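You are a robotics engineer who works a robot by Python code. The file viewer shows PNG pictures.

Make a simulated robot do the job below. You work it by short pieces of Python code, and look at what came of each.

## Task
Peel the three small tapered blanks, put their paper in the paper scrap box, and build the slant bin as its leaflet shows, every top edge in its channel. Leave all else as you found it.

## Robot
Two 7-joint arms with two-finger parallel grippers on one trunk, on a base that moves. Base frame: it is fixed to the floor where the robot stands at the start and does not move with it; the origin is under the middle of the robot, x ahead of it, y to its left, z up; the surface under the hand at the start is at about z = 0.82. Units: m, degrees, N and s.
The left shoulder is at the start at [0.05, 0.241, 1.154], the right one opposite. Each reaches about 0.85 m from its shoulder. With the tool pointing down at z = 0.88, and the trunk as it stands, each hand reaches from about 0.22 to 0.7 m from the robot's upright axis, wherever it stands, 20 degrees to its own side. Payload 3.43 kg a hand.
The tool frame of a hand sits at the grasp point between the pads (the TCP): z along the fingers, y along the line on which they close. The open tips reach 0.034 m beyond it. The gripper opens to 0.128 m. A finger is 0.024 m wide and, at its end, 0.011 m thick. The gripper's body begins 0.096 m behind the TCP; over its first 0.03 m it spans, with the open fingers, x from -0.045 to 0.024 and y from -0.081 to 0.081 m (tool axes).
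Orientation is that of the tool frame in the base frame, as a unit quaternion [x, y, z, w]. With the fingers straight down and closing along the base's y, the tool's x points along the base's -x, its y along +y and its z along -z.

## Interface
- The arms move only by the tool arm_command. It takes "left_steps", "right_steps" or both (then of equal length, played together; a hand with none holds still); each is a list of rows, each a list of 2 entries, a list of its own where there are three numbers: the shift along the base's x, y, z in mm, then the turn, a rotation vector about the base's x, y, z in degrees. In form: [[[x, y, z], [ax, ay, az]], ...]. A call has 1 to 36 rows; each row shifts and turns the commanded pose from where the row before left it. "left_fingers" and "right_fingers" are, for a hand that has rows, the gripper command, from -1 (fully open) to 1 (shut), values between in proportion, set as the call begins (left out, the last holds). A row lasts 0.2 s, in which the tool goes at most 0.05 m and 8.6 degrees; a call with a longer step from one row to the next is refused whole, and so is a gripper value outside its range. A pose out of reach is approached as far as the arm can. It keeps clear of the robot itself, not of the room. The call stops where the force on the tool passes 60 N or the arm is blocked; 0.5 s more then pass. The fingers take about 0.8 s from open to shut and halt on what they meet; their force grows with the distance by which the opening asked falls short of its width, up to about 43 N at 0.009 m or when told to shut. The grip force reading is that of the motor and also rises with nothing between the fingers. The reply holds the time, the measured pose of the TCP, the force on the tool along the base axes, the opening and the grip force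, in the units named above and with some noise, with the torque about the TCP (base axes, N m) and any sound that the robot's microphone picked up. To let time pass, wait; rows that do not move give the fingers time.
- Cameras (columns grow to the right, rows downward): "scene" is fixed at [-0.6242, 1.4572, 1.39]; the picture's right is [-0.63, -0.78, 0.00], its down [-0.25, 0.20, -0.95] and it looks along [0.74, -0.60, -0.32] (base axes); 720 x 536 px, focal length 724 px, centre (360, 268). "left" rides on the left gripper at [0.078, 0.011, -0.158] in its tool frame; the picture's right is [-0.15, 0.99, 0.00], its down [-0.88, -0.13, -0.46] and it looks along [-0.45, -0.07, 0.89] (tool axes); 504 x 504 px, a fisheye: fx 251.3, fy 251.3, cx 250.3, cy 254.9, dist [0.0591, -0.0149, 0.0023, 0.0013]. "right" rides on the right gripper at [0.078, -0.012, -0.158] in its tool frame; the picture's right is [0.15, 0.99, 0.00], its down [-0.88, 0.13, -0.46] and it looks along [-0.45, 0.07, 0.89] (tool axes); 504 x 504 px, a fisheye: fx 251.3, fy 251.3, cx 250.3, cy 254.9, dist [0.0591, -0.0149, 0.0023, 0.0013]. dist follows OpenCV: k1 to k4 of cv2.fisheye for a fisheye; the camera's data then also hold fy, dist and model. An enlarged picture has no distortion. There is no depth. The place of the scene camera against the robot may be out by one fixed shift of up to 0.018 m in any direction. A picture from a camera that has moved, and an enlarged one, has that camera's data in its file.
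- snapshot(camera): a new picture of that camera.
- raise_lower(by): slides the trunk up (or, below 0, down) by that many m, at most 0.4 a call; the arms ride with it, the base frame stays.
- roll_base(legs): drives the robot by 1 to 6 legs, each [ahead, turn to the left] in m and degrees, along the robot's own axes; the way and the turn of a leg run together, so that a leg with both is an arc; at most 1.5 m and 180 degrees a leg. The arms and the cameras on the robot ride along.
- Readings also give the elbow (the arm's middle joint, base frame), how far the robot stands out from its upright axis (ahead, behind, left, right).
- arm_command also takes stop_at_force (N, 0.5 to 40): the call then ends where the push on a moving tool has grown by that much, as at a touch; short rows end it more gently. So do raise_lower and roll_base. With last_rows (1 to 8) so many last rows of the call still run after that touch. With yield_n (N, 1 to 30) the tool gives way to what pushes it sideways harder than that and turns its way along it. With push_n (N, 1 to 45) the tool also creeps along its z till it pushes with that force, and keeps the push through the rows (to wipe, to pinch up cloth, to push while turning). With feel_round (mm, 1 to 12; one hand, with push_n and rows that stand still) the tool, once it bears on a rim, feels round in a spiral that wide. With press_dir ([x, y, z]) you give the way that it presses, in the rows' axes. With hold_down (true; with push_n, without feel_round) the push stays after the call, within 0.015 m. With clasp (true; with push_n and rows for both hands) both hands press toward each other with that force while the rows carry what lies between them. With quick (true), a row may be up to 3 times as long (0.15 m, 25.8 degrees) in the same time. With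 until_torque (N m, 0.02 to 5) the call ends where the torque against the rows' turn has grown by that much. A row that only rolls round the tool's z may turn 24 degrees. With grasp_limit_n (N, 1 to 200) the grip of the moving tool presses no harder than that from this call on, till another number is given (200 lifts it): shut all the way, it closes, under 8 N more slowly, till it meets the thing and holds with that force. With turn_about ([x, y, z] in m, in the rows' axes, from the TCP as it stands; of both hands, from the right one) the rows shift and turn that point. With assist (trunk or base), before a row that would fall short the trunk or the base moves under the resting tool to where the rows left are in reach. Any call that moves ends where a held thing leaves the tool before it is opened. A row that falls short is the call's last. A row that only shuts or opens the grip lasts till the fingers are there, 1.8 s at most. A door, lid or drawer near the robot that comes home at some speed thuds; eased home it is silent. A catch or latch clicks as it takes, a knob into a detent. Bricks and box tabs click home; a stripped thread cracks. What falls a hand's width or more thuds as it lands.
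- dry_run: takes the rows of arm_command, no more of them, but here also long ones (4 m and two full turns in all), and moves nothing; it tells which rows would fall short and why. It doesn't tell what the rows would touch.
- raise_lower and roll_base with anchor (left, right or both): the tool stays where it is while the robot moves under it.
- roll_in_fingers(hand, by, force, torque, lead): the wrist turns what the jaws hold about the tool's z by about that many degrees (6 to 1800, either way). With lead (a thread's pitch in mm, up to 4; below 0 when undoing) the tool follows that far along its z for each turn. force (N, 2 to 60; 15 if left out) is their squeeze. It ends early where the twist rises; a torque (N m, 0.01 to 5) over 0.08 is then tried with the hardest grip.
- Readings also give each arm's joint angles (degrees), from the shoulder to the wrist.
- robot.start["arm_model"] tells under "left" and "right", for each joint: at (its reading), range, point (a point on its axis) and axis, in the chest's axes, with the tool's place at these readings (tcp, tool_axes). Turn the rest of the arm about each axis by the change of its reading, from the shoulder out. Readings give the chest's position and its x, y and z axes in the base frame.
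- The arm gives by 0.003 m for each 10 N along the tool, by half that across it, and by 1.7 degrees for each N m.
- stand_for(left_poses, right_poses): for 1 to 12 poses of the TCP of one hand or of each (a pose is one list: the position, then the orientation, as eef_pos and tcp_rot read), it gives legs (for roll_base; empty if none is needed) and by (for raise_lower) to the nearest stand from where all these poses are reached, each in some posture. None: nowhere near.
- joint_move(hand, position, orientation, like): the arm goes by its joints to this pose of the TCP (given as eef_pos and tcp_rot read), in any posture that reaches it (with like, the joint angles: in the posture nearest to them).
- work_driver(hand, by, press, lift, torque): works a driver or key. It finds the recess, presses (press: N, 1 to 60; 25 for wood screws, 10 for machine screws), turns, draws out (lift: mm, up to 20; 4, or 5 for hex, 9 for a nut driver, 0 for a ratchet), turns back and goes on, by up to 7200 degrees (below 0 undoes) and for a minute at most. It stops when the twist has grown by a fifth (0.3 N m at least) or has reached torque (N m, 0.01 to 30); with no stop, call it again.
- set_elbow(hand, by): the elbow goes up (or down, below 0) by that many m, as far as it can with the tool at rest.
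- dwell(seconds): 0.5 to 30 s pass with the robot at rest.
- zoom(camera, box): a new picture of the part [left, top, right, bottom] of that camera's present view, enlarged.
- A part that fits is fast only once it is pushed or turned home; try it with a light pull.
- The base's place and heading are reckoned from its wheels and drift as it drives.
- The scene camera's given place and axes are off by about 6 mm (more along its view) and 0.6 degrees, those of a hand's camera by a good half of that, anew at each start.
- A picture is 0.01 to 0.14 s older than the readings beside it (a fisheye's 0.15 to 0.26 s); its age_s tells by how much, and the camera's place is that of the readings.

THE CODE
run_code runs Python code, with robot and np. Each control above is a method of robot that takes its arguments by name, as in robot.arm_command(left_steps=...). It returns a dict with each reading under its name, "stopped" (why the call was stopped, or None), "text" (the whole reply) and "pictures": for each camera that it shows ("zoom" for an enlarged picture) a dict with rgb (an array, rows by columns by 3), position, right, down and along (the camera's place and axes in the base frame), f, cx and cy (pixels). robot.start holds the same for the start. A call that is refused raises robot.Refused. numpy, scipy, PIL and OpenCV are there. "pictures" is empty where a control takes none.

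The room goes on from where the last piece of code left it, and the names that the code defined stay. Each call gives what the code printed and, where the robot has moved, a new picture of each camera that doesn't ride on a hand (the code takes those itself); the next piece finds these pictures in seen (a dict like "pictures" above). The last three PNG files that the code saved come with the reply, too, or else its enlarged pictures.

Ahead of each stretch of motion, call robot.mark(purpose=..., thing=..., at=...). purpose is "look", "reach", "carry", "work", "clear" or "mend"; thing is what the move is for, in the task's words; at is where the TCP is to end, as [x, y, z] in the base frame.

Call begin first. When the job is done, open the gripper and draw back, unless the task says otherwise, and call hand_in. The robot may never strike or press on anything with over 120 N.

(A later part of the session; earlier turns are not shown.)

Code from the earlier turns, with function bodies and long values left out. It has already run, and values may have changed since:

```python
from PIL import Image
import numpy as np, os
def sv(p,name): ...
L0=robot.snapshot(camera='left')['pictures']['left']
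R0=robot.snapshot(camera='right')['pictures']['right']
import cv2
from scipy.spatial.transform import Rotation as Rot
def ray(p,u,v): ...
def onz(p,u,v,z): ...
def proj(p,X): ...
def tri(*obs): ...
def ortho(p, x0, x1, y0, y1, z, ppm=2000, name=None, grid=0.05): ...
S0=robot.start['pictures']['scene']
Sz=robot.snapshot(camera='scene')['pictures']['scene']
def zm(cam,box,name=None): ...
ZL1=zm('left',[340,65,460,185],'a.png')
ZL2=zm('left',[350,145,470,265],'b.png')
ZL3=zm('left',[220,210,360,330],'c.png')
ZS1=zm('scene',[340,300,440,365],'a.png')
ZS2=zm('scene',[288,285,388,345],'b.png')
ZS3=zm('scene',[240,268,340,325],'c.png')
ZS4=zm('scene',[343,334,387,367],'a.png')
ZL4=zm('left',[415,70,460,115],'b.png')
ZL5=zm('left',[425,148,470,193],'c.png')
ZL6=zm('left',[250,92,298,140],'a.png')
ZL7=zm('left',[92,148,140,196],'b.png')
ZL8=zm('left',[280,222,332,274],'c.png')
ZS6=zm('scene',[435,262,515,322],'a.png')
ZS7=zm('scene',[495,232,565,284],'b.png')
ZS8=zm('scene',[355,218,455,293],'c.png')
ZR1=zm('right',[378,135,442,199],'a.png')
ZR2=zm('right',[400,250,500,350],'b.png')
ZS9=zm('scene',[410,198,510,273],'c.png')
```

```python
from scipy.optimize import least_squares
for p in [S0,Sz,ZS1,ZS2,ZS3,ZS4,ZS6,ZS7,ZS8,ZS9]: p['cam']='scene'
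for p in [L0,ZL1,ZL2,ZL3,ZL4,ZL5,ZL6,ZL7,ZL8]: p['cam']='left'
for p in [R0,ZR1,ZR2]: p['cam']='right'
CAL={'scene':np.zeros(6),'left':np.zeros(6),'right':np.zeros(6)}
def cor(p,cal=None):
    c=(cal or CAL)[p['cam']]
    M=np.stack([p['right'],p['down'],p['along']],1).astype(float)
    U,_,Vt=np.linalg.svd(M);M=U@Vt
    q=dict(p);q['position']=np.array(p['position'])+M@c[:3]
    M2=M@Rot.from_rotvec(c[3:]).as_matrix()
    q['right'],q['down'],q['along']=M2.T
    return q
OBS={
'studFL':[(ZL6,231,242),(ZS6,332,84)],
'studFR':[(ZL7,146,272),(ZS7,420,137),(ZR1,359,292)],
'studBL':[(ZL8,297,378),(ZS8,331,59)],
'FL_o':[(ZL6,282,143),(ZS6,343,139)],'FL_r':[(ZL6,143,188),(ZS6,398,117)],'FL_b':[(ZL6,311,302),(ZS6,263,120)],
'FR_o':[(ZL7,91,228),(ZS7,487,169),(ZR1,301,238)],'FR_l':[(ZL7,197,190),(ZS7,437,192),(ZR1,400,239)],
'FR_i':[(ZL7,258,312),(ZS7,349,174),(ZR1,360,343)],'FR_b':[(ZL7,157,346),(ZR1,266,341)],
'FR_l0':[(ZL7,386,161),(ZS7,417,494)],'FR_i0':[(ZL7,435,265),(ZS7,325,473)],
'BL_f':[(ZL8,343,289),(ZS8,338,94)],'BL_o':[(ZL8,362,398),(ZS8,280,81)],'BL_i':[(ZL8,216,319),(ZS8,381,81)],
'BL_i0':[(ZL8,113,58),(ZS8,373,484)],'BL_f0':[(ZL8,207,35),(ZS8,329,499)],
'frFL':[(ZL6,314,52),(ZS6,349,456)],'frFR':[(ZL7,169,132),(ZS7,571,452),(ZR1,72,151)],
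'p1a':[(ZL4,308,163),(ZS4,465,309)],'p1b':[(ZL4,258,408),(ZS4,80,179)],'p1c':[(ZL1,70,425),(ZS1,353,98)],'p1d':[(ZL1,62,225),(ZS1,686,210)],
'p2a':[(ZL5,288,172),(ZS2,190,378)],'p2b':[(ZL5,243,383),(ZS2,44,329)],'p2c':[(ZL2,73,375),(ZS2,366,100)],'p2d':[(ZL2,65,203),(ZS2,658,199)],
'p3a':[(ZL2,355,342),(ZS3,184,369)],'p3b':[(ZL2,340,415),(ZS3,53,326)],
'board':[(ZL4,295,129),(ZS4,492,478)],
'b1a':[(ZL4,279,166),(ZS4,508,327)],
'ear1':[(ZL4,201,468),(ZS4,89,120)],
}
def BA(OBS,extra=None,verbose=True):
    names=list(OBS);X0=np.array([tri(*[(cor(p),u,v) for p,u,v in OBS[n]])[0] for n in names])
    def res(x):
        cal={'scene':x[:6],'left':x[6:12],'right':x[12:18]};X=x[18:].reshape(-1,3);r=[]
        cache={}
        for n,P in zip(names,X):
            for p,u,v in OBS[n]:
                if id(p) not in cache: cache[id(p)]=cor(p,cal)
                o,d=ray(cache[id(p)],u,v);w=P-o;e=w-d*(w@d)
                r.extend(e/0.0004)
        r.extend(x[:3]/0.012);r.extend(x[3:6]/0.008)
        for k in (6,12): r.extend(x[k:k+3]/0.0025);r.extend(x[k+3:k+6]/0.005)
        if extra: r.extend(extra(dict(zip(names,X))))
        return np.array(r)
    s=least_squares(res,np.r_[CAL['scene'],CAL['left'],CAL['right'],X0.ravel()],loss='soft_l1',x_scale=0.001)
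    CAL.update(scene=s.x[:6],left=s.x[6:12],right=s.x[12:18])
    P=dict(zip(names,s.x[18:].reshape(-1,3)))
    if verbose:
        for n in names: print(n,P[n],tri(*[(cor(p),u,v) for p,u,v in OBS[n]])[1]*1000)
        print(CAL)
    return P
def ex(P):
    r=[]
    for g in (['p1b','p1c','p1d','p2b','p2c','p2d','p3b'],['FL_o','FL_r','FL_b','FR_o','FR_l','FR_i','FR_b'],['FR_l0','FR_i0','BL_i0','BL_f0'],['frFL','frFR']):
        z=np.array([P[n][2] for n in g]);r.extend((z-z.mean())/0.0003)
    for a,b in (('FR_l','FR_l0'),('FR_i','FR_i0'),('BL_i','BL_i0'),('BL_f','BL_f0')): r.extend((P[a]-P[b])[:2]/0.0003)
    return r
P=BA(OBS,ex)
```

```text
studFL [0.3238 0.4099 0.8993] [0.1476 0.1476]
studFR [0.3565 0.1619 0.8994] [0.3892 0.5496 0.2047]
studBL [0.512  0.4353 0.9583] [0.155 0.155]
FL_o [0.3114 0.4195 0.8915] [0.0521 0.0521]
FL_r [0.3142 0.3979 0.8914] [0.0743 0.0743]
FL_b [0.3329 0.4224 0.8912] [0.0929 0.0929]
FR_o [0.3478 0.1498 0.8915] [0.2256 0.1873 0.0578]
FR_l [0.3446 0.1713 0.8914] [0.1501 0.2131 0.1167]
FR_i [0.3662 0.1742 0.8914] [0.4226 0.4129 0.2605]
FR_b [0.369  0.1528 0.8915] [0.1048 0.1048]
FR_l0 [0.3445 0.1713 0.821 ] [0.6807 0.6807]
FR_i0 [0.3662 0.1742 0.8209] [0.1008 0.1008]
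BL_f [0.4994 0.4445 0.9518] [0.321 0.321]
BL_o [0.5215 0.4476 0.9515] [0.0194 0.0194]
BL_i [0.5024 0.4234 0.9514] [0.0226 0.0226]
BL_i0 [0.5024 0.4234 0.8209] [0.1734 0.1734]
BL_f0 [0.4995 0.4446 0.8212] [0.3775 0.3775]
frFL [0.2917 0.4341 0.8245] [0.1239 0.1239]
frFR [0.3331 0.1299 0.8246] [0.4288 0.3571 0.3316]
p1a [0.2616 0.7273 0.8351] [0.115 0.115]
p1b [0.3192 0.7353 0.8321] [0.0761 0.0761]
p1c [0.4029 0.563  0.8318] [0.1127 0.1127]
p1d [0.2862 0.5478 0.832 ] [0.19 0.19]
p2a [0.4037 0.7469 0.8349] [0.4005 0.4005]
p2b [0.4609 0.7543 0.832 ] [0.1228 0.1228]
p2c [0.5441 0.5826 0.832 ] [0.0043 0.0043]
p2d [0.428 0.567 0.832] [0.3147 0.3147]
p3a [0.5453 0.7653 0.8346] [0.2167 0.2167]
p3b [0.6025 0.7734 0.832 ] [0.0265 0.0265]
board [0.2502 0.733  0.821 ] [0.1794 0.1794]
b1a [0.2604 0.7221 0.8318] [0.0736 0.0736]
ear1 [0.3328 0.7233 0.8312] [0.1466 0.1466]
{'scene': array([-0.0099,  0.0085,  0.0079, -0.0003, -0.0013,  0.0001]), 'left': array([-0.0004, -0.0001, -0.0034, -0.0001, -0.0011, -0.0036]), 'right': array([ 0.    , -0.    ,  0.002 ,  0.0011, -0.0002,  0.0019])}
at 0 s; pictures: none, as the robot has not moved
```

```python
d=P['FR_o']-P['FL_o'];PHI=np.arctan2(d[0],-d[1]);print(np.degrees(PHI))
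RB=Rot.from_euler('z',PHI).as_matrix()
def toB(X): return np.asarray(X,float)@RB
def frB(X): return np.asarray(X,float)@RB.T
for n in P: print(n,toB(P[n]))
def zm(cam,box,name=None):
    p=robot.zoom(camera=cam,box=[int(b) for b in box])['pictures']['zoom'];p['cam']=cam
    if name: sv(p,name)
    return p
def snap(cam,name=None):
    p=robot.snapshot(camera=cam)['pictures'][cam];p['cam']=cam
    if name: sv(p,name)
    return p
def orthoB(ps,u0,u1,v0,v1,z,ppm=4000,name=None,grid=0.01):
    H=int((u1-u0)*ppm);W=int((v1-v0)*ppm)
    us=u1-(np.arange(H)+.5)/ppm;vs=v1-(np.arange(W)+.5)/ppm
    U,V=np.meshgrid(us,vs,indexing='ij')
    X=frB(np.stack([U.ravel(),V.ravel(),np.full(U.size,z)],1))
    im=np.zeros((H,W,3),np.uint8)
    for p in (ps if isinstance(ps,list) else [ps]):
        uv=proj(cor(p),X).astype(np.float32);h,w=p['rgb'].shape[:2]
        m=((uv[:,0]>=0)&(uv[:,0]<=w-1)&(uv[:,1]>=0)&(uv[:,1]<=h-1)).reshape(H,W)
        t=cv2.remap(np.ascontiguousarray(p['rgb']).astype(np.uint8),uv[:,0].reshape(H,W),uv[:,1].reshape(H,W),cv2.INTER_CUBIC)
        im[m]=t[m]
    if grid:
        for x in np.arange(np.ceil(u0/grid)*grid,u1,grid):
            r=int((u1-x)*ppm);cv2.line(im,(0,r),(8,r),(255,255,0),1);cv2.putText(im,'%.0f'%(x*1000),(10,r+4),0,0.38,(255,255,0),1)
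        for y in np.arange(np.ceil(v0/grid)*grid,v1,grid):
            c=int((v1-y)*ppm);cv2.line(im,(c,0),(c,8),(255,255,0),1);cv2.putText(im,'%.0f'%(y*1000),(c-12,20),0,0.38,(255,255,0),1)
    if name: Image.fromarray(im).save(name)
    return im
orthoB([ZL1,ZL4],0.33,0.50,0.48,0.72,0.8318,name='a.png')
orthoB([Sz,ZS1],0.33,0.50,0.48,0.72,0.8318,name='b.png')
orthoB([L0,ZL3,ZL8],0.54,0.78,0.18,0.50,0.8318,ppm=3000,name='c.png',grid=0.02);
```

```text
7.6951009572084885
studFL [0.3757 0.3629 0.8993]
studFR [0.375  0.1127 0.8994]
studBL [0.5657 0.3628 0.9583]
FL_o [0.3648 0.374  0.8915]
FL_r [0.3646 0.3523 0.8914]
FL_b [0.3865 0.374  0.8912]
FR_o [0.3648 0.1018 0.8915]
FR_l [0.3644 0.1237 0.8914]
FR_i [0.3862 0.1236 0.8914]
FR_b [0.3861 0.102  0.8915]
FR_l0 [0.3643 0.1236 0.821 ]
FR_i0 [0.3863 0.1236 0.8209]
BL_f [0.5544 0.3737 0.9518]
BL_o [0.5767 0.3738 0.9515]
BL_i [0.5546 0.3523 0.9514]
BL_i0 [0.5546 0.3523 0.8209]
BL_f0 [0.5545 0.3737 0.8212]
frFL [0.3472 0.3912 0.8245]
frFR [0.3475 0.0841 0.8246]
p1a [0.3567 0.6857 0.8351]
p1b [0.4147 0.6859 0.8321]
p1c [0.4747 0.504  0.8318]
p1d [0.357  0.5045 0.832 ]
p2a [0.5001 0.6861 0.8349]
p2b [0.5578 0.6858 0.832 ]
p2c [0.6172 0.5045 0.832 ]
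p2d [0.5001 0.5046 0.832 ]
p3a [0.6429 0.6854 0.8346]
p3b [0.7006 0.6858 0.832 ]
board [0.3461 0.6929 0.821 ]
b1a [0.3548 0.6807 0.8318]
ear1 [0.4267 0.6723 0.8312]
at 0 s; pictures: a.png, b.png, c.png
```

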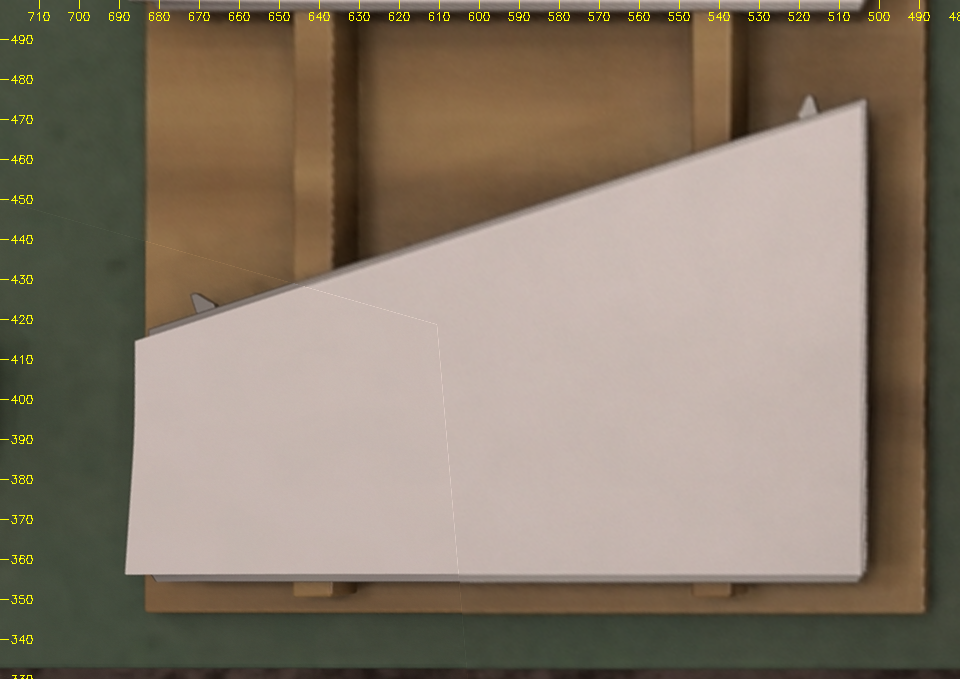

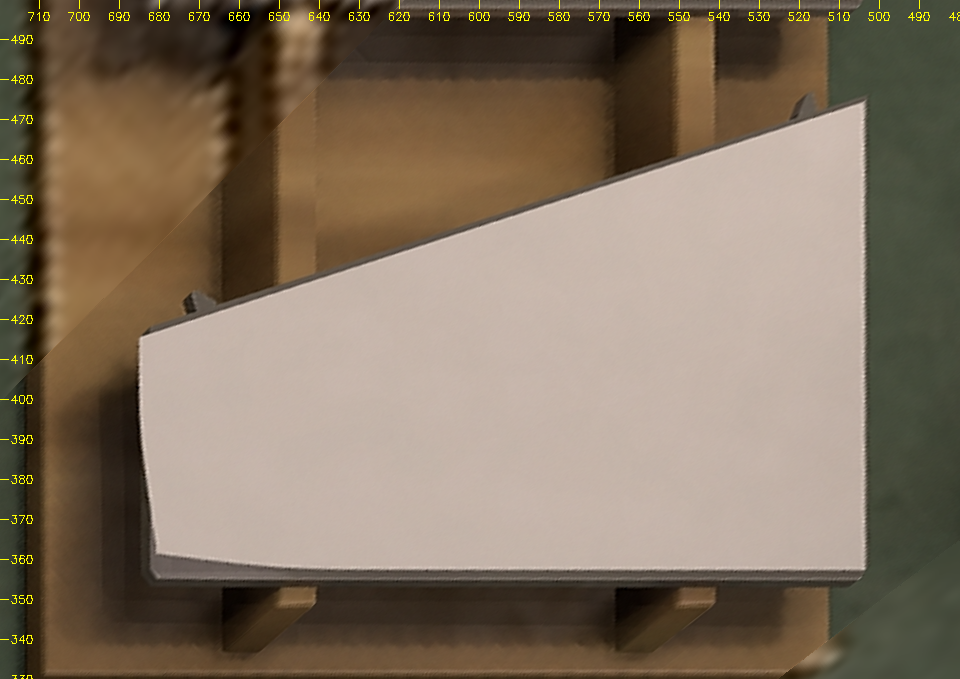

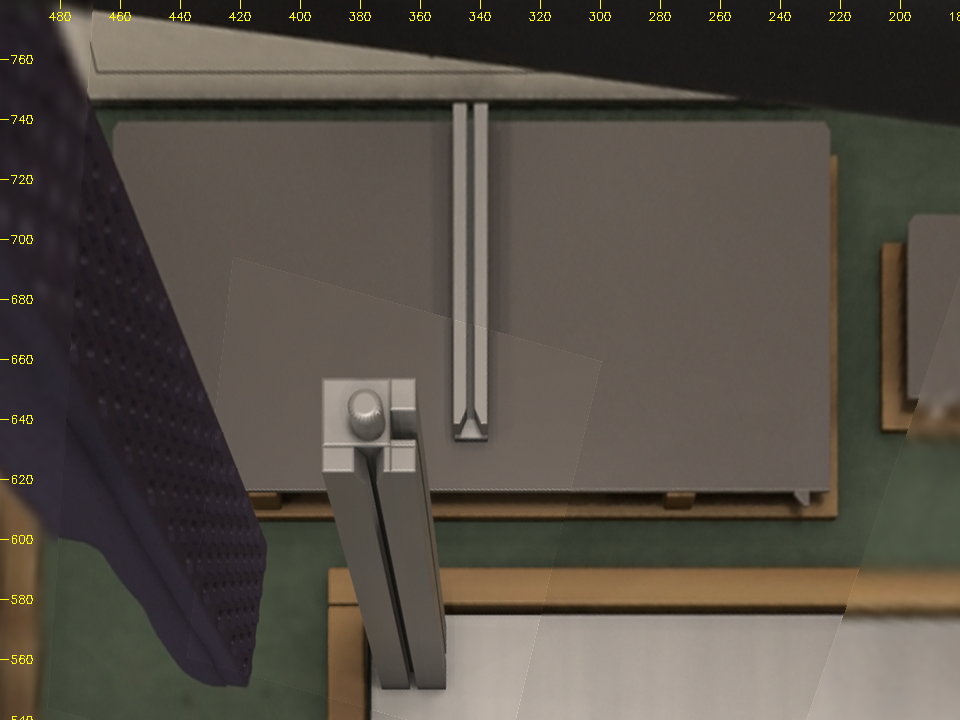

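```python
ZF=zm('scene',[395,90,545,220],'a.png')
ZF2=zm('scene',[410,165,490,220],'b.png')
ZB=zm('scene',[455,140,565,222],'c.png')
```

```text
at 0 s; pictures: a.png, b.png, c.png
```

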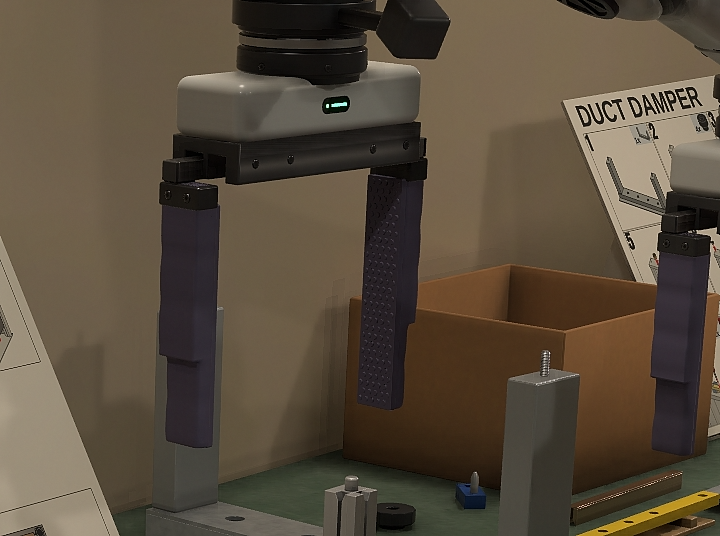

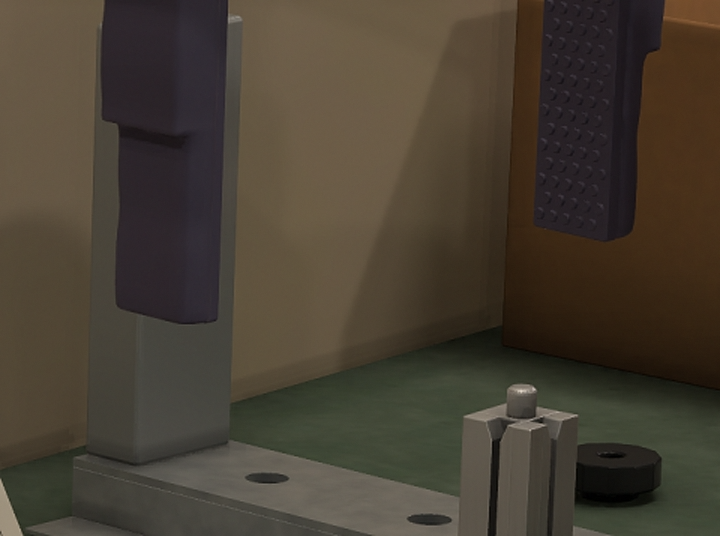

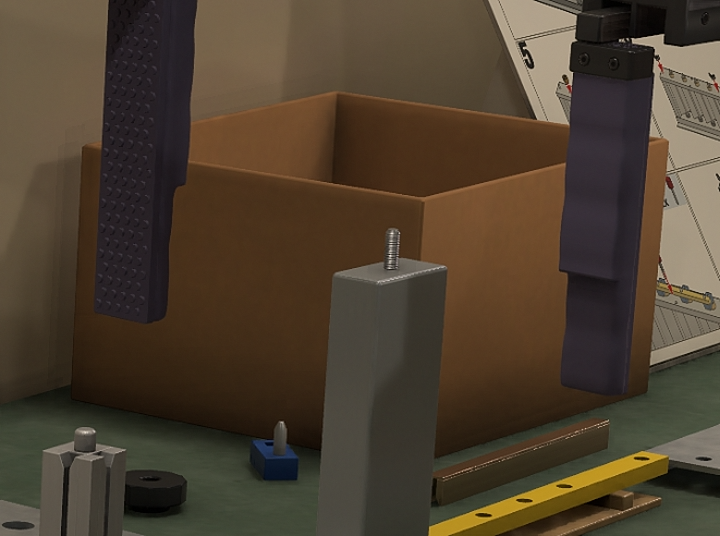

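```python
ZW=zm('left',[10,0,215,150],'a.png')
ZB2=zm('left',[0,270,130,430],'b.png')
ZW2=zm('scene',[480,300,720,536],'c.png')
```

```text
at 0 s; pictures: a.png, b.png, c.png
```

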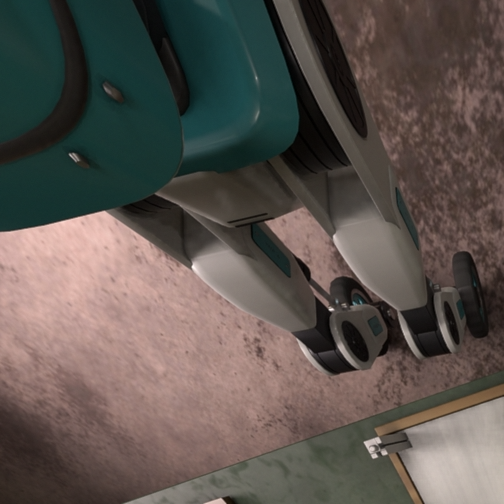

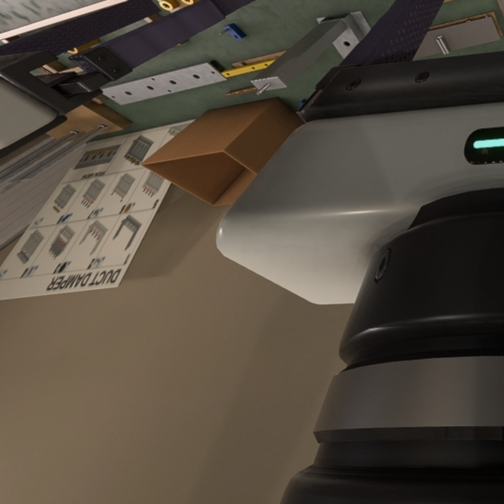

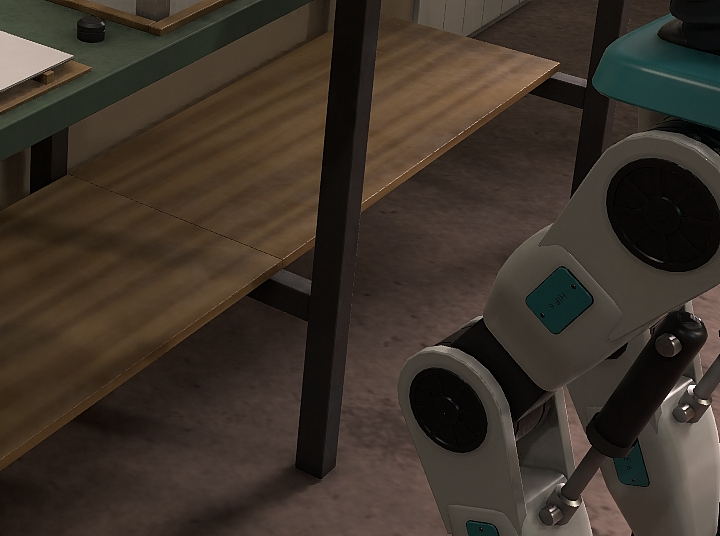

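```python
ZT=0.818
def B(p,u,v,z): return toB(onz(cor(p),u,v,z))
def T(*obs):
    X,e=tri(*[(cor(p),u,v) for p,u,v in obs]);return toB(X),e*1000
print('box bottom',B(ZB,72,398,ZT),B(ZB,647,394,ZT))
print('box near-left top',T((ZB,422,199),(ZB2,225,150)))
print('box near-right top',T((ZB,668,140),(ZB2,142,163)))
print('box far-right top',T((ZB,337,92),(ZB2,213,205)))
for z in (0.93,0.94,0.95): print(z,[B(ZB,u,v,z) for u,v in [(83,146),(422,199),(668,140),(337,92)]])
ZC1=zm('scene',[165,240,261,312],'a.png')
ZC2=zm('scene',[58,308,146,374],'b.png')
ZC3=zm('scene',[575,170,675,245],'c.png')
print('wall',B(S0,50,320,ZT),B(S0,270,255,ZT))
```

```text
box bottom [ 0.9385 -0.4142  0.818 ] [ 0.7305 -0.6212  0.818 ]
box near-left top (array([ 0.7394, -0.4029,  0.9477]), array([1.015, 1.015]))
box near-right top (array([ 0.7323, -0.6216,  0.9465]), array([1.3306, 1.3306]))
box far-right top (array([ 0.9235, -0.6207,  0.9491]), array([0.0607, 0.0607]))
0.93 [array([ 0.9903, -0.4879,  0.93  ]), array([ 0.7872, -0.4849,  0.93  ]), array([ 0.7783, -0.7098,  0.93  ]), array([ 0.9828, -0.7163,  0.93  ])]
0.94 [array([ 0.9591, -0.443 ,  0.94  ]), array([ 0.7605, -0.44  ,  0.94  ]), array([ 0.7518, -0.6599,  0.94  ]), array([ 0.9517, -0.6663,  0.94  ])]
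0.95 [array([ 0.9279, -0.3981,  0.95  ]), array([ 0.7338, -0.3951,  0.95  ]), array([ 0.7253, -0.6101,  0.95  ]), array([ 0.9207, -0.6163,  0.95  ])]
wall [0.9496 0.9854 0.818 ] [0.9579 0.4108 0.818 ]
at 0 s; pictures: a.png, b.png, c.png
```

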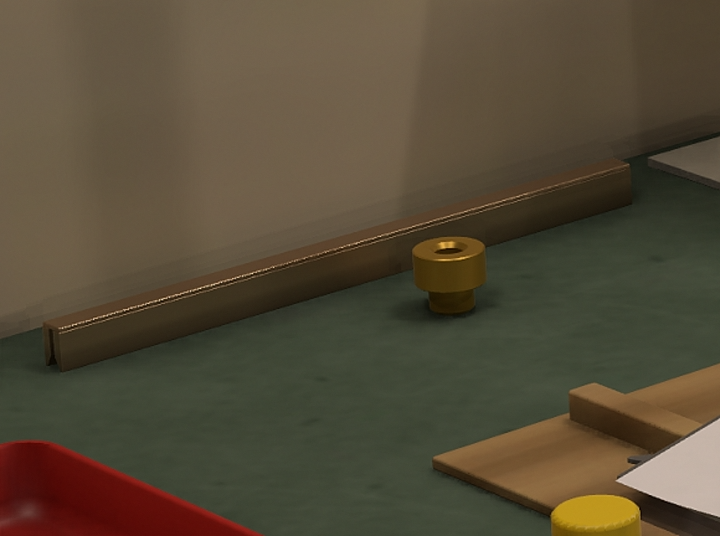

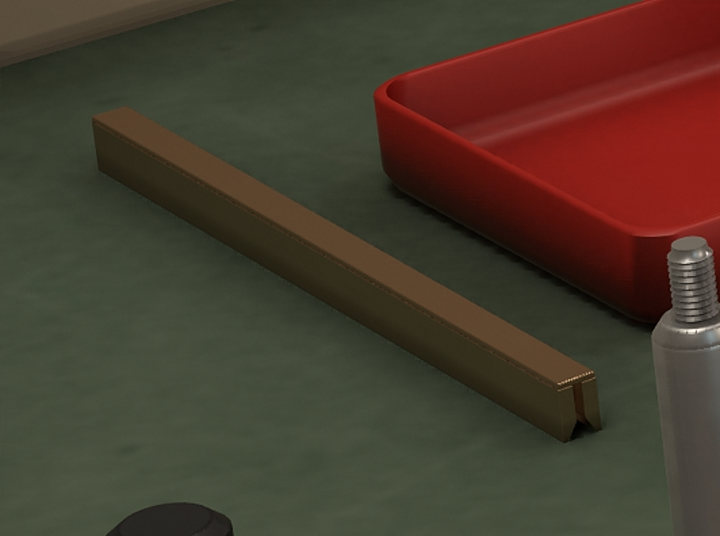

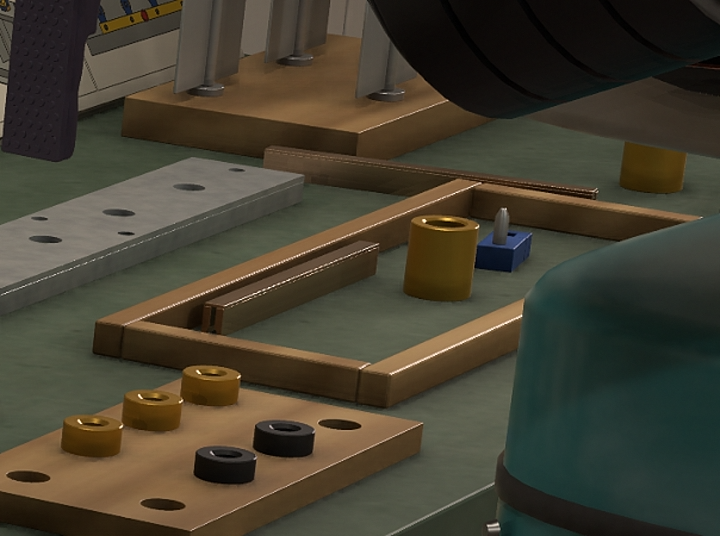

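```python
print('ch1',B(ZC1,63,372,ZT),B(ZC1,47,365,ZT),B(ZC1,632,204,ZT))
for z in (0.830,0.832,0.834): print(z,B(ZC1,59,329,z),B(ZC1,43,323,z),B(ZC1,629,165,z))
print('ch2',B(ZC2,566,443,ZT),B(ZC2,602,429,ZT),B(ZC2,99,170,ZT))
for z in (0.830,0.832,0.834): print(z,B(ZC2,556,386,z),B(ZC2,594,372,z),B(ZC2,92,117,z),B(ZC2,128,106,z))
print('ch3',B(ZB,442,506,ZT),B(ZB,609,447,ZT))
print('ch4',B(ZC3,222,335,ZT),B(ZC3,376,273,ZT))
print('ch5',B(ZC3,265,148,0.832),B(ZC3,597,189,0.832))
print('frame',B(ZC3,93,352,ZT),B(ZC3,385,406,ZT),B(ZC3,465,180,0.832))
print('caps',B(ZS6,75,418,0.836),B(ZS6,73,508,ZT),B(ZS7,300,133,0.836))
print('cap1',T((L0,315,115),(ZS6,75,418)))
print('cap2',T((R0,277,242),(ZS7,300,133)))
print('damper post',B(ZB,392,232,0.97),T((ZB,393,231),(ZB2,252,88)))
print('leaflet', B(S0,305,278,ZT),B(S0,419,241,ZT))
for z in (1.02,1.04,1.06): print(z,B(S0,259,157,z),B(S0,379,137,z))
print('pinstand',B(S0,148,405,0.85), 'redtray',B(S0,105,320,0.84),B(S0,204,315,0.84))
for z in (0.87,0.88): print('yellow',B(S0,245,309,z))
orthoB([Sz],0.25,1.0,0.3,1.35,ZT,ppm=1000,name='a.png',grid=0.05)
orthoB([Sz],0.25,1.0,-1.0,0.3,ZT,ppm=1000,name='b.png',grid=0.05);
```

```text
ch1 [0.9182 0.722  0.818 ] [0.9269 0.7219 0.818 ] [0.918  0.5083 0.818 ]
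0.83 [0.9222 0.7196 0.83  ] [0.9301 0.72   0.83  ] [0.9215 0.506  0.83  ]
0.832 [0.9173 0.7226 0.832 ] [0.9253 0.7229 0.832 ] [0.9166 0.5097 0.832 ]
0.834 [0.9124 0.7255 0.834 ] [0.9204 0.7259 0.834 ] [0.9117 0.5135 0.834 ]
ch2 [0.6648 0.9786 0.818 ] [0.6653 0.9698 0.818 ] [0.8781 0.979  0.818 ]
0.83 [0.6682 0.9776 0.83  ] [0.6685 0.9684 0.83  ] [0.882  0.9772 0.83  ] [0.8822 0.9682 0.83  ]
0.832 [0.6642 0.9796 0.832 ] [0.6646 0.9705 0.832 ] [0.8773 0.9792 0.832 ] [0.8775 0.9703 0.832 ]
0.834 [0.6603 0.9817 0.834 ] [0.6606 0.9725 0.834 ] [0.8726 0.9813 0.834 ] [0.8727 0.9723 0.834 ]
ch3 [ 0.6882 -0.3555  0.818 ] [ 0.6886 -0.509   0.818 ]
ch4 [ 0.5074 -0.5339  0.818 ] [ 0.5064 -0.6833  0.818 ]
ch5 [ 0.6282 -0.8293  0.832 ] [ 0.4777 -0.8524  0.832 ]
frame [ 0.5342 -0.4703  0.818 ] [ 0.4084 -0.4722  0.818 ] [ 0.53   -0.8286  0.832 ]
caps [0.389  0.4381 0.836 ] [0.3834 0.4453 0.818 ] [ 0.5031 -0.0565  0.836 ]
cap1 (array([0.3906, 0.4331, 0.8337]), array([1.7318, 1.7318]))
cap2 (array([ 0.5024, -0.0603,  0.8339]), array([2.7322, 2.7322]))
damper post [ 0.6508 -0.2329  0.97  ] (array([ 0.5622, -0.0933,  1.0053]), array([3.9372, 3.9372]))
leaflet [0.7639 0.4684 0.818 ] [0.7598 0.0542 0.818 ]
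1.02 [1.1849 0.2499 1.02  ] [ 1.188  -0.2589  1.02  ]
1.04 [1.0959 0.3212 1.04  ] [ 1.0989 -0.1593  1.04  ]
1.06 [1.007  0.3924 1.06  ] [ 1.0098 -0.0597  1.06  ]
pinstand [0.455  1.0617 0.85  ] redtray [0.8195 0.9347 0.84  ] [0.7023 0.7903 0.84  ]
yellow [0.6088 0.7616 0.87  ]
yellow [0.5887 0.7767 0.88  ]
at 0 s; pictures: a.png, b.png
```

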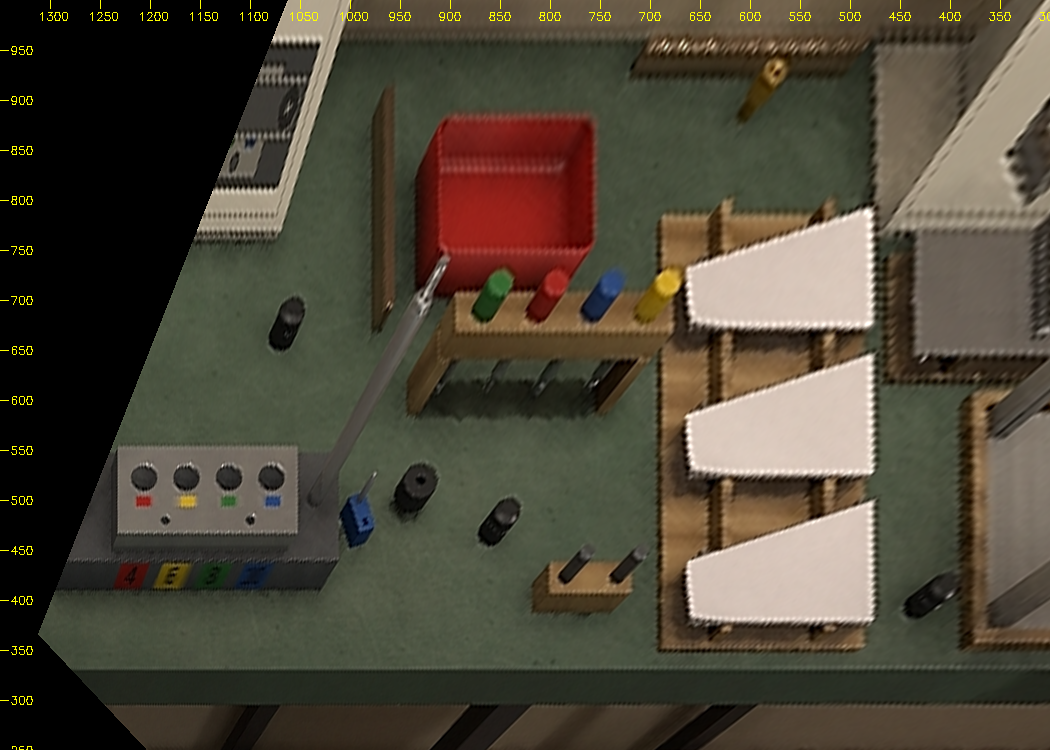

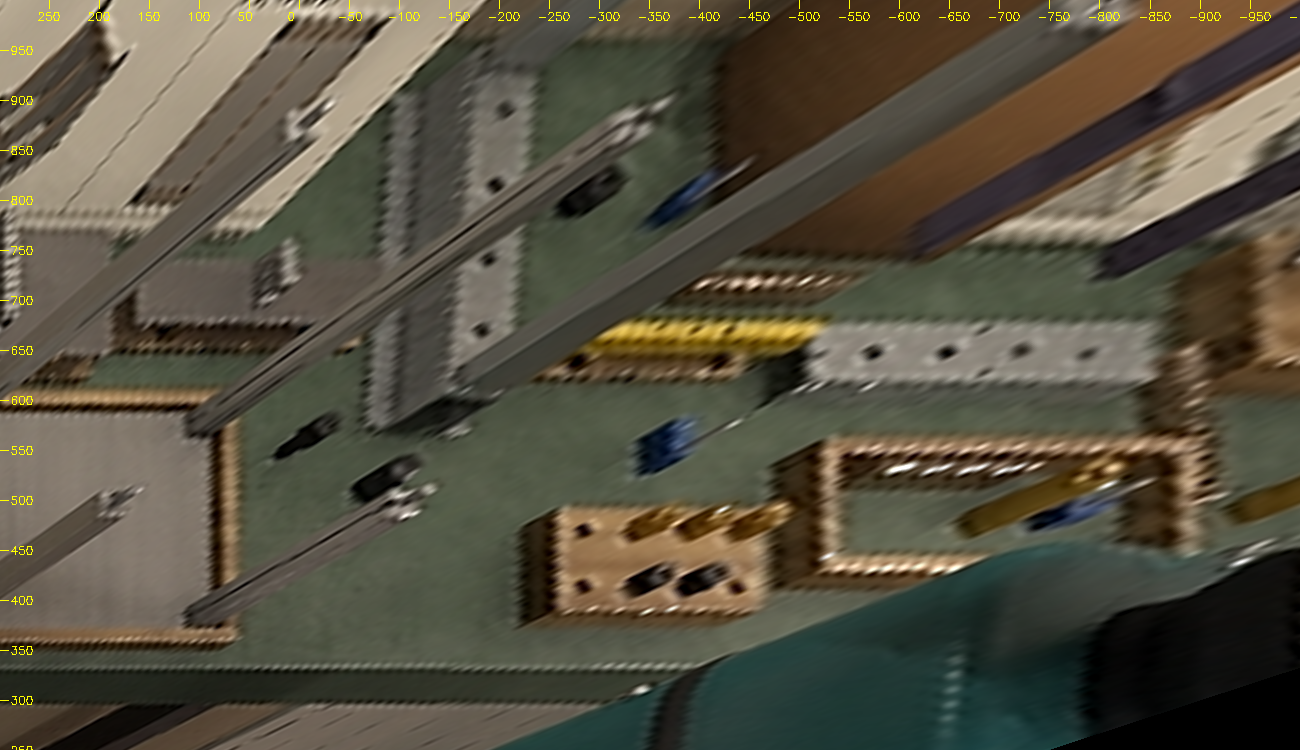

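```python
ST=robot.start
def overlay(p,segs,name,scale=1,col=(0,255,0)):
    im=np.ascontiguousarray(p['rgb']).astype(np.uint8)
    if scale!=1: im=cv2.resize(im,None,fx=scale,fy=scale,interpolation=cv2.INTER_CUBIC)
    else: im=im.copy()
    q=cor(p)
    for s in segs:
        s=np.asarray(s,float)
        pts=np.concatenate([np.linspace(a,b,8) for a,b in zip(s[:-1],s[1:])]) if len(s)>1 else s
        uv=(proj(q,pts)+.5)*scale-.5
        if np.abs(uv).max()>1e4: continue
        if len(s)==1: cv2.circle(im,tuple((uv[0]*16).astype(int)),40,col,1,cv2.LINE_AA,4)
        else: cv2.polylines(im,[(uv*16).astype(np.int32)],False,col,1,cv2.LINE_AA,4)
    Image.fromarray(im).save(name)
def fingersegs(pos,R,gap):
    segs=[]
    for s in (1,-1):
        y0=s*gap/2;y1=s*(gap/2+.011)
        segs.append([[-.012,y0,0],[-.012,y0,.034],[.012,y0,.034],[.012,y0,0]])
        segs.append([[-.012,y0,.034],[-.012,y1,.034],[.012,y1,.034],[.012,y0,.034]])
    return [pos+np.array(s)@R.T for s in segs]
pl=np.array(ST['left_eef_pos']);Rl=Rot.from_quat(ST['left_tcp_rot']).as_matrix()
overlay(ZF2,fingersegs(pl,Rl,.128),'a.png')
F1=zm('left',[140,215,200,275]);F2=zm('left',[310,195,370,255])
overlay(F1,fingersegs(pl,Rl,.128),'b.png');overlay(F2,fingersegs(pl,Rl,.128),'c.png')
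print(robot.dry_run(left_steps=[[[0,0,-50],[0,0,0]]]))
```

```text
{'stopped': None, 'text': 'every row is in reach', 'every row is in reach': '', 'pictures': {}}
at 0 s; pictures: scene, a.png, b.png, c.png
```

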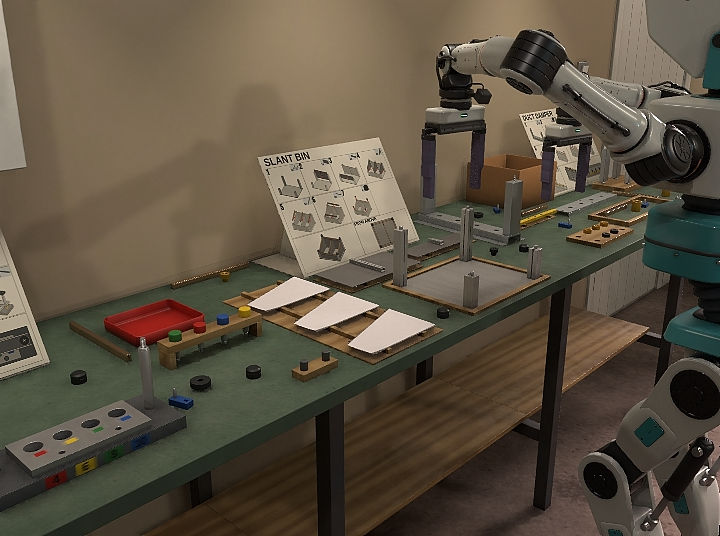

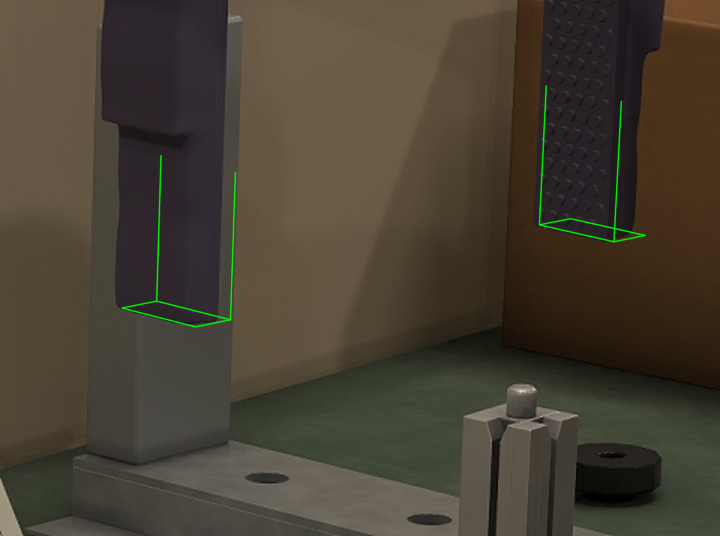

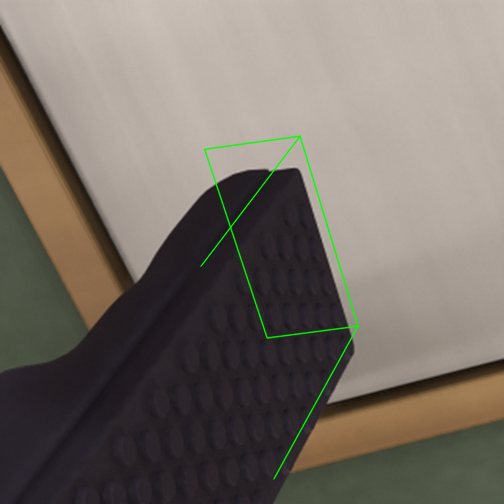

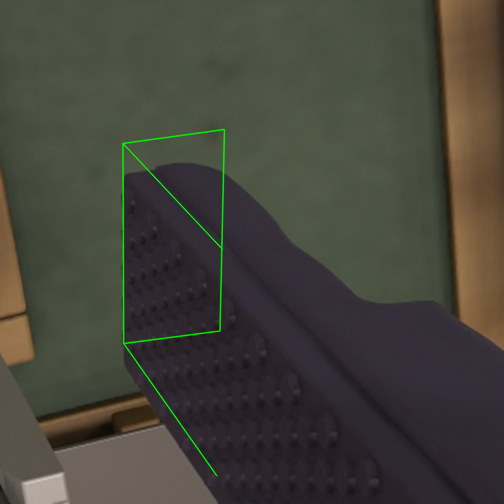

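```python
for i in range(3):
    p=snap('left');q=snap('right');print(p['position'],p['along'],q['position'],q['along'],p['age_s'])
print(ST['left_eef_pos'],ST['left_tcp_rot'],ST['right_eef_pos'],ST['right_tcp_rot'])
F3=zm('right',[135,195,195,255],'a.png');F4=zm('right',[305,218,365,278],'b.png')
ZF3=zm('scene',[528,158,600,212],'c.png')
```

```text
[0.3482 0.3795 1.2314] [ 0.4523 -0.0665 -0.8894] [ 0.3626 -0.0538  1.164 ] [ 0.4512  0.0678 -0.8898] 0.219
[0.3482 0.3795 1.2314] [ 0.4523 -0.0665 -0.8894] [ 0.3626 -0.0538  1.164 ] [ 0.4512  0.0678 -0.8898] 0.219
[0.3482 0.3795 1.2314] [ 0.4523 -0.0665 -0.8894] [ 0.3626 -0.0538  1.164 ] [ 0.4512  0.0678 -0.8898] 0.219
[0.4248, 0.3678, 1.0724] [0.0, 1.0, 0.0, 0.0] [0.4388, -0.0432, 1.0045] [0.0, 1.0, 0.0, 0.0]
at 0 s; pictures: a.png, b.png, c.png
```

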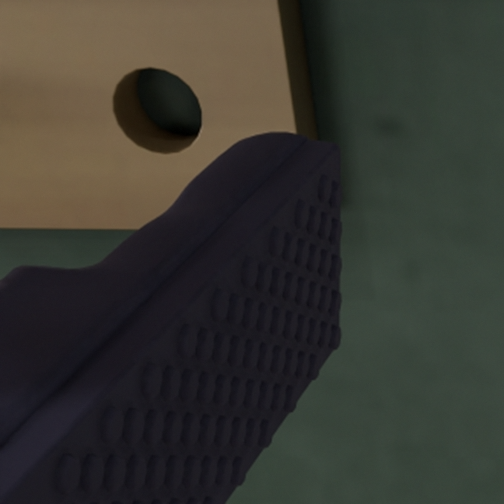

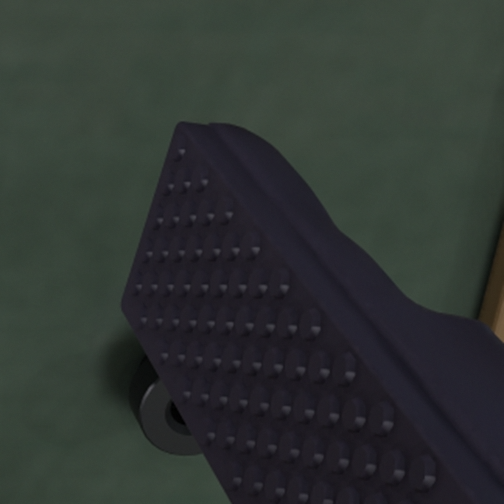

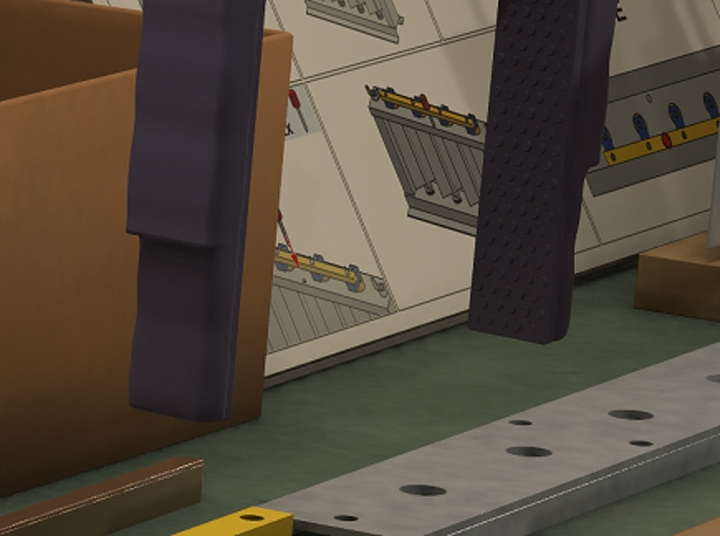

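```python
pr=np.array(ST['right_eef_pos'])
FP={}
def fpt(pos,x,y): return pos+Rl@np.array([x,y,.034])
OBS['lf1']=[(F1,299,169),(ZF2,608,241)];FP['lf1']=fpt(pl,.0115,-.064)
OBS['lf2']=[(F1,354,349),(ZF2,534,224)];FP['lf2']=fpt(pl,-.0115,-.064)
OBS['lf3']=[(F2,125,174),(ZF2,217,321)];FP['lf3']=fpt(pl,.0115,.064)
OBS['rf1']=[(F3,339,147),(ZF3,547,344)];FP['rf1']=fpt(pr,.0115,-.064)
OBS['rf2']=[(F3,340,339),(ZF3,469,329)];FP['rf2']=fpt(pr,-.0115,-.064)
OBS['rf3']=[(F4,179,122),(ZF3,231,419)];FP['rf3']=fpt(pr,.0115,.064)
for n in FP:
    X,e=tri(*[(cor(p),u,v) for p,u,v in OBS[n]]);print(n,(X-FP[n])*1000,e*1000)
def ex2(P):
    r=ex(P)
    for h in 'lr':
        d=np.array([P[n]-FP[n] for n in FP if n[0]==h]);m=d.mean(0)
        r.extend(((d-m)/0.0006).ravel());r.extend(m/0.0007)
    return r
P=BA(OBS,ex2,verbose=False)
for n in P: print(n,toB(P[n]),tri(*[(cor(p),u,v) for p,u,v in OBS[n]])[1]*1000,(P[n]-FP[n])*1000 if n in FP else '')
print(CAL)
```

```text
lf1 [ 3.3564 -1.7849 -0.8285] [0.4031 0.4031]
lf2 [ 3.6617 -1.562  -0.6459] [0.1017 0.1017]
lf3 [ 3.3434  0.4442 -0.9711] [0.117 0.117]
rf1 [ 0.8276  0.7252 -0.3909] [1.0345 1.0345]
rf2 [ 0.46    1.1891 -0.4071] [0.6389 0.6389]
rf3 [ 1.2266  0.8295 -0.8273] [0.287 0.287]
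studFL [0.3731 0.363  0.9006] [0.1529 0.1529] 
studFR [0.3731 0.1137 0.9006] [0.411  0.5497 0.182 ] 
studBL [0.5624 0.3635 0.9592] [0.208 0.208] 
FL_o [0.3622 0.374  0.8927] [0.0538 0.0538] 
FL_r [0.3621 0.3524 0.8926] [0.0702 0.0702] 
FL_b [0.3838 0.3741 0.8925] [0.1003 0.1003] 
FR_o [0.3629 0.1029 0.8927] [0.246  0.1973 0.1242] 
FR_l [0.3625 0.1247 0.8926] [0.1522 0.2188 0.1298] 
FR_i [0.3842 0.1246 0.8926] [0.4324 0.4055 0.3156] 
FR_b [0.3842 0.103  0.8927] [0.0249 0.0249] 
FR_l0 [0.3624 0.1246 0.8225] [0.7006 0.7006] 
FR_i0 [0.3843 0.1246 0.8224] [0.0889 0.0889] 
BL_f [0.5511 0.3742 0.9528] [0.2661 0.2661] 
BL_o [0.5734 0.3744 0.9525] [0.0665 0.0665] 
BL_i [0.5514 0.3529 0.9523] [0.0766 0.0766] 
BL_i0 [0.5514 0.3529 0.8223] [0.1749 0.1749] 
BL_f0 [0.5513 0.3743 0.8226] [0.379 0.379] 
frFL [0.3447 0.391  0.826 ] [0.1614 0.1614] 
frFR [0.3456 0.0851 0.826 ] [0.4528 0.5025 0.4387] 
p1a [0.3534 0.6844 0.8364] [0.1038 0.1038] 
p1b [0.4112 0.6848 0.8334] [0.0554 0.0554] 
p1c [0.4714 0.5038 0.8331] [0.1175 0.1175] 
p1d [0.3542 0.5039 0.8334] [0.1694 0.1694] 
p2a [0.4963 0.6853 0.8362] [0.4217 0.4217] 
p2b [0.5537 0.6852 0.8333] [0.1102 0.1102] 
p2c [0.6134 0.5047 0.8333] [0.0086 0.0086] 
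p2d [0.4967 0.5045 0.8334] [0.3195 0.3195] 
p3a [0.6386 0.685  0.836 ] [0.2051 0.2051] 
p3b [0.6961 0.6856 0.8333] [0.0077 0.0077] 
board [0.3429 0.6915 0.8224] [0.1783 0.1783] 
b1a [0.3515 0.6794 0.8331] [0.066 0.066] 
ear1 [0.4231 0.6713 0.8325] [0.127 0.127] 
lf1 [0.4505 0.2448 1.0385] [0.3076 0.3076] [ 0.3745 -0.9299  0.1212]
lf2 [0.4735 0.2418 1.0386] [0.0007 0.0007] [ 0.579  -0.7249  0.2375]
lf3 [0.4677 0.3728 1.0382] [0.0118 0.0118] [ 0.2731  0.3095 -0.155 ]
rf1 [ 0.4091 -0.1631  0.9705] [0.195 0.195] [-0.0617  0.3751 -0.02  ]
rf2 [ 0.4318 -0.1659  0.9703] [0.1271 0.1271] [-0.1766  0.6138 -0.1751]
rf3 [ 0.4264 -0.0357  0.9703] [0.0108 0.0108] [-0.0099  0.9512 -0.2051]
{'scene': array([-0.0033,  0.0077,  0.0102, -0.0007, -0.004 , -0.0011]), 'left': array([-0.0008, -0.0027, -0.0046, -0.0011, -0.    , -0.0059]), 'right': array([-0.0007, -0.001 , -0.0006,  0.0011,  0.0023,  0.0037])}
at 0 s; pictures: none, as the robot has not moved
```

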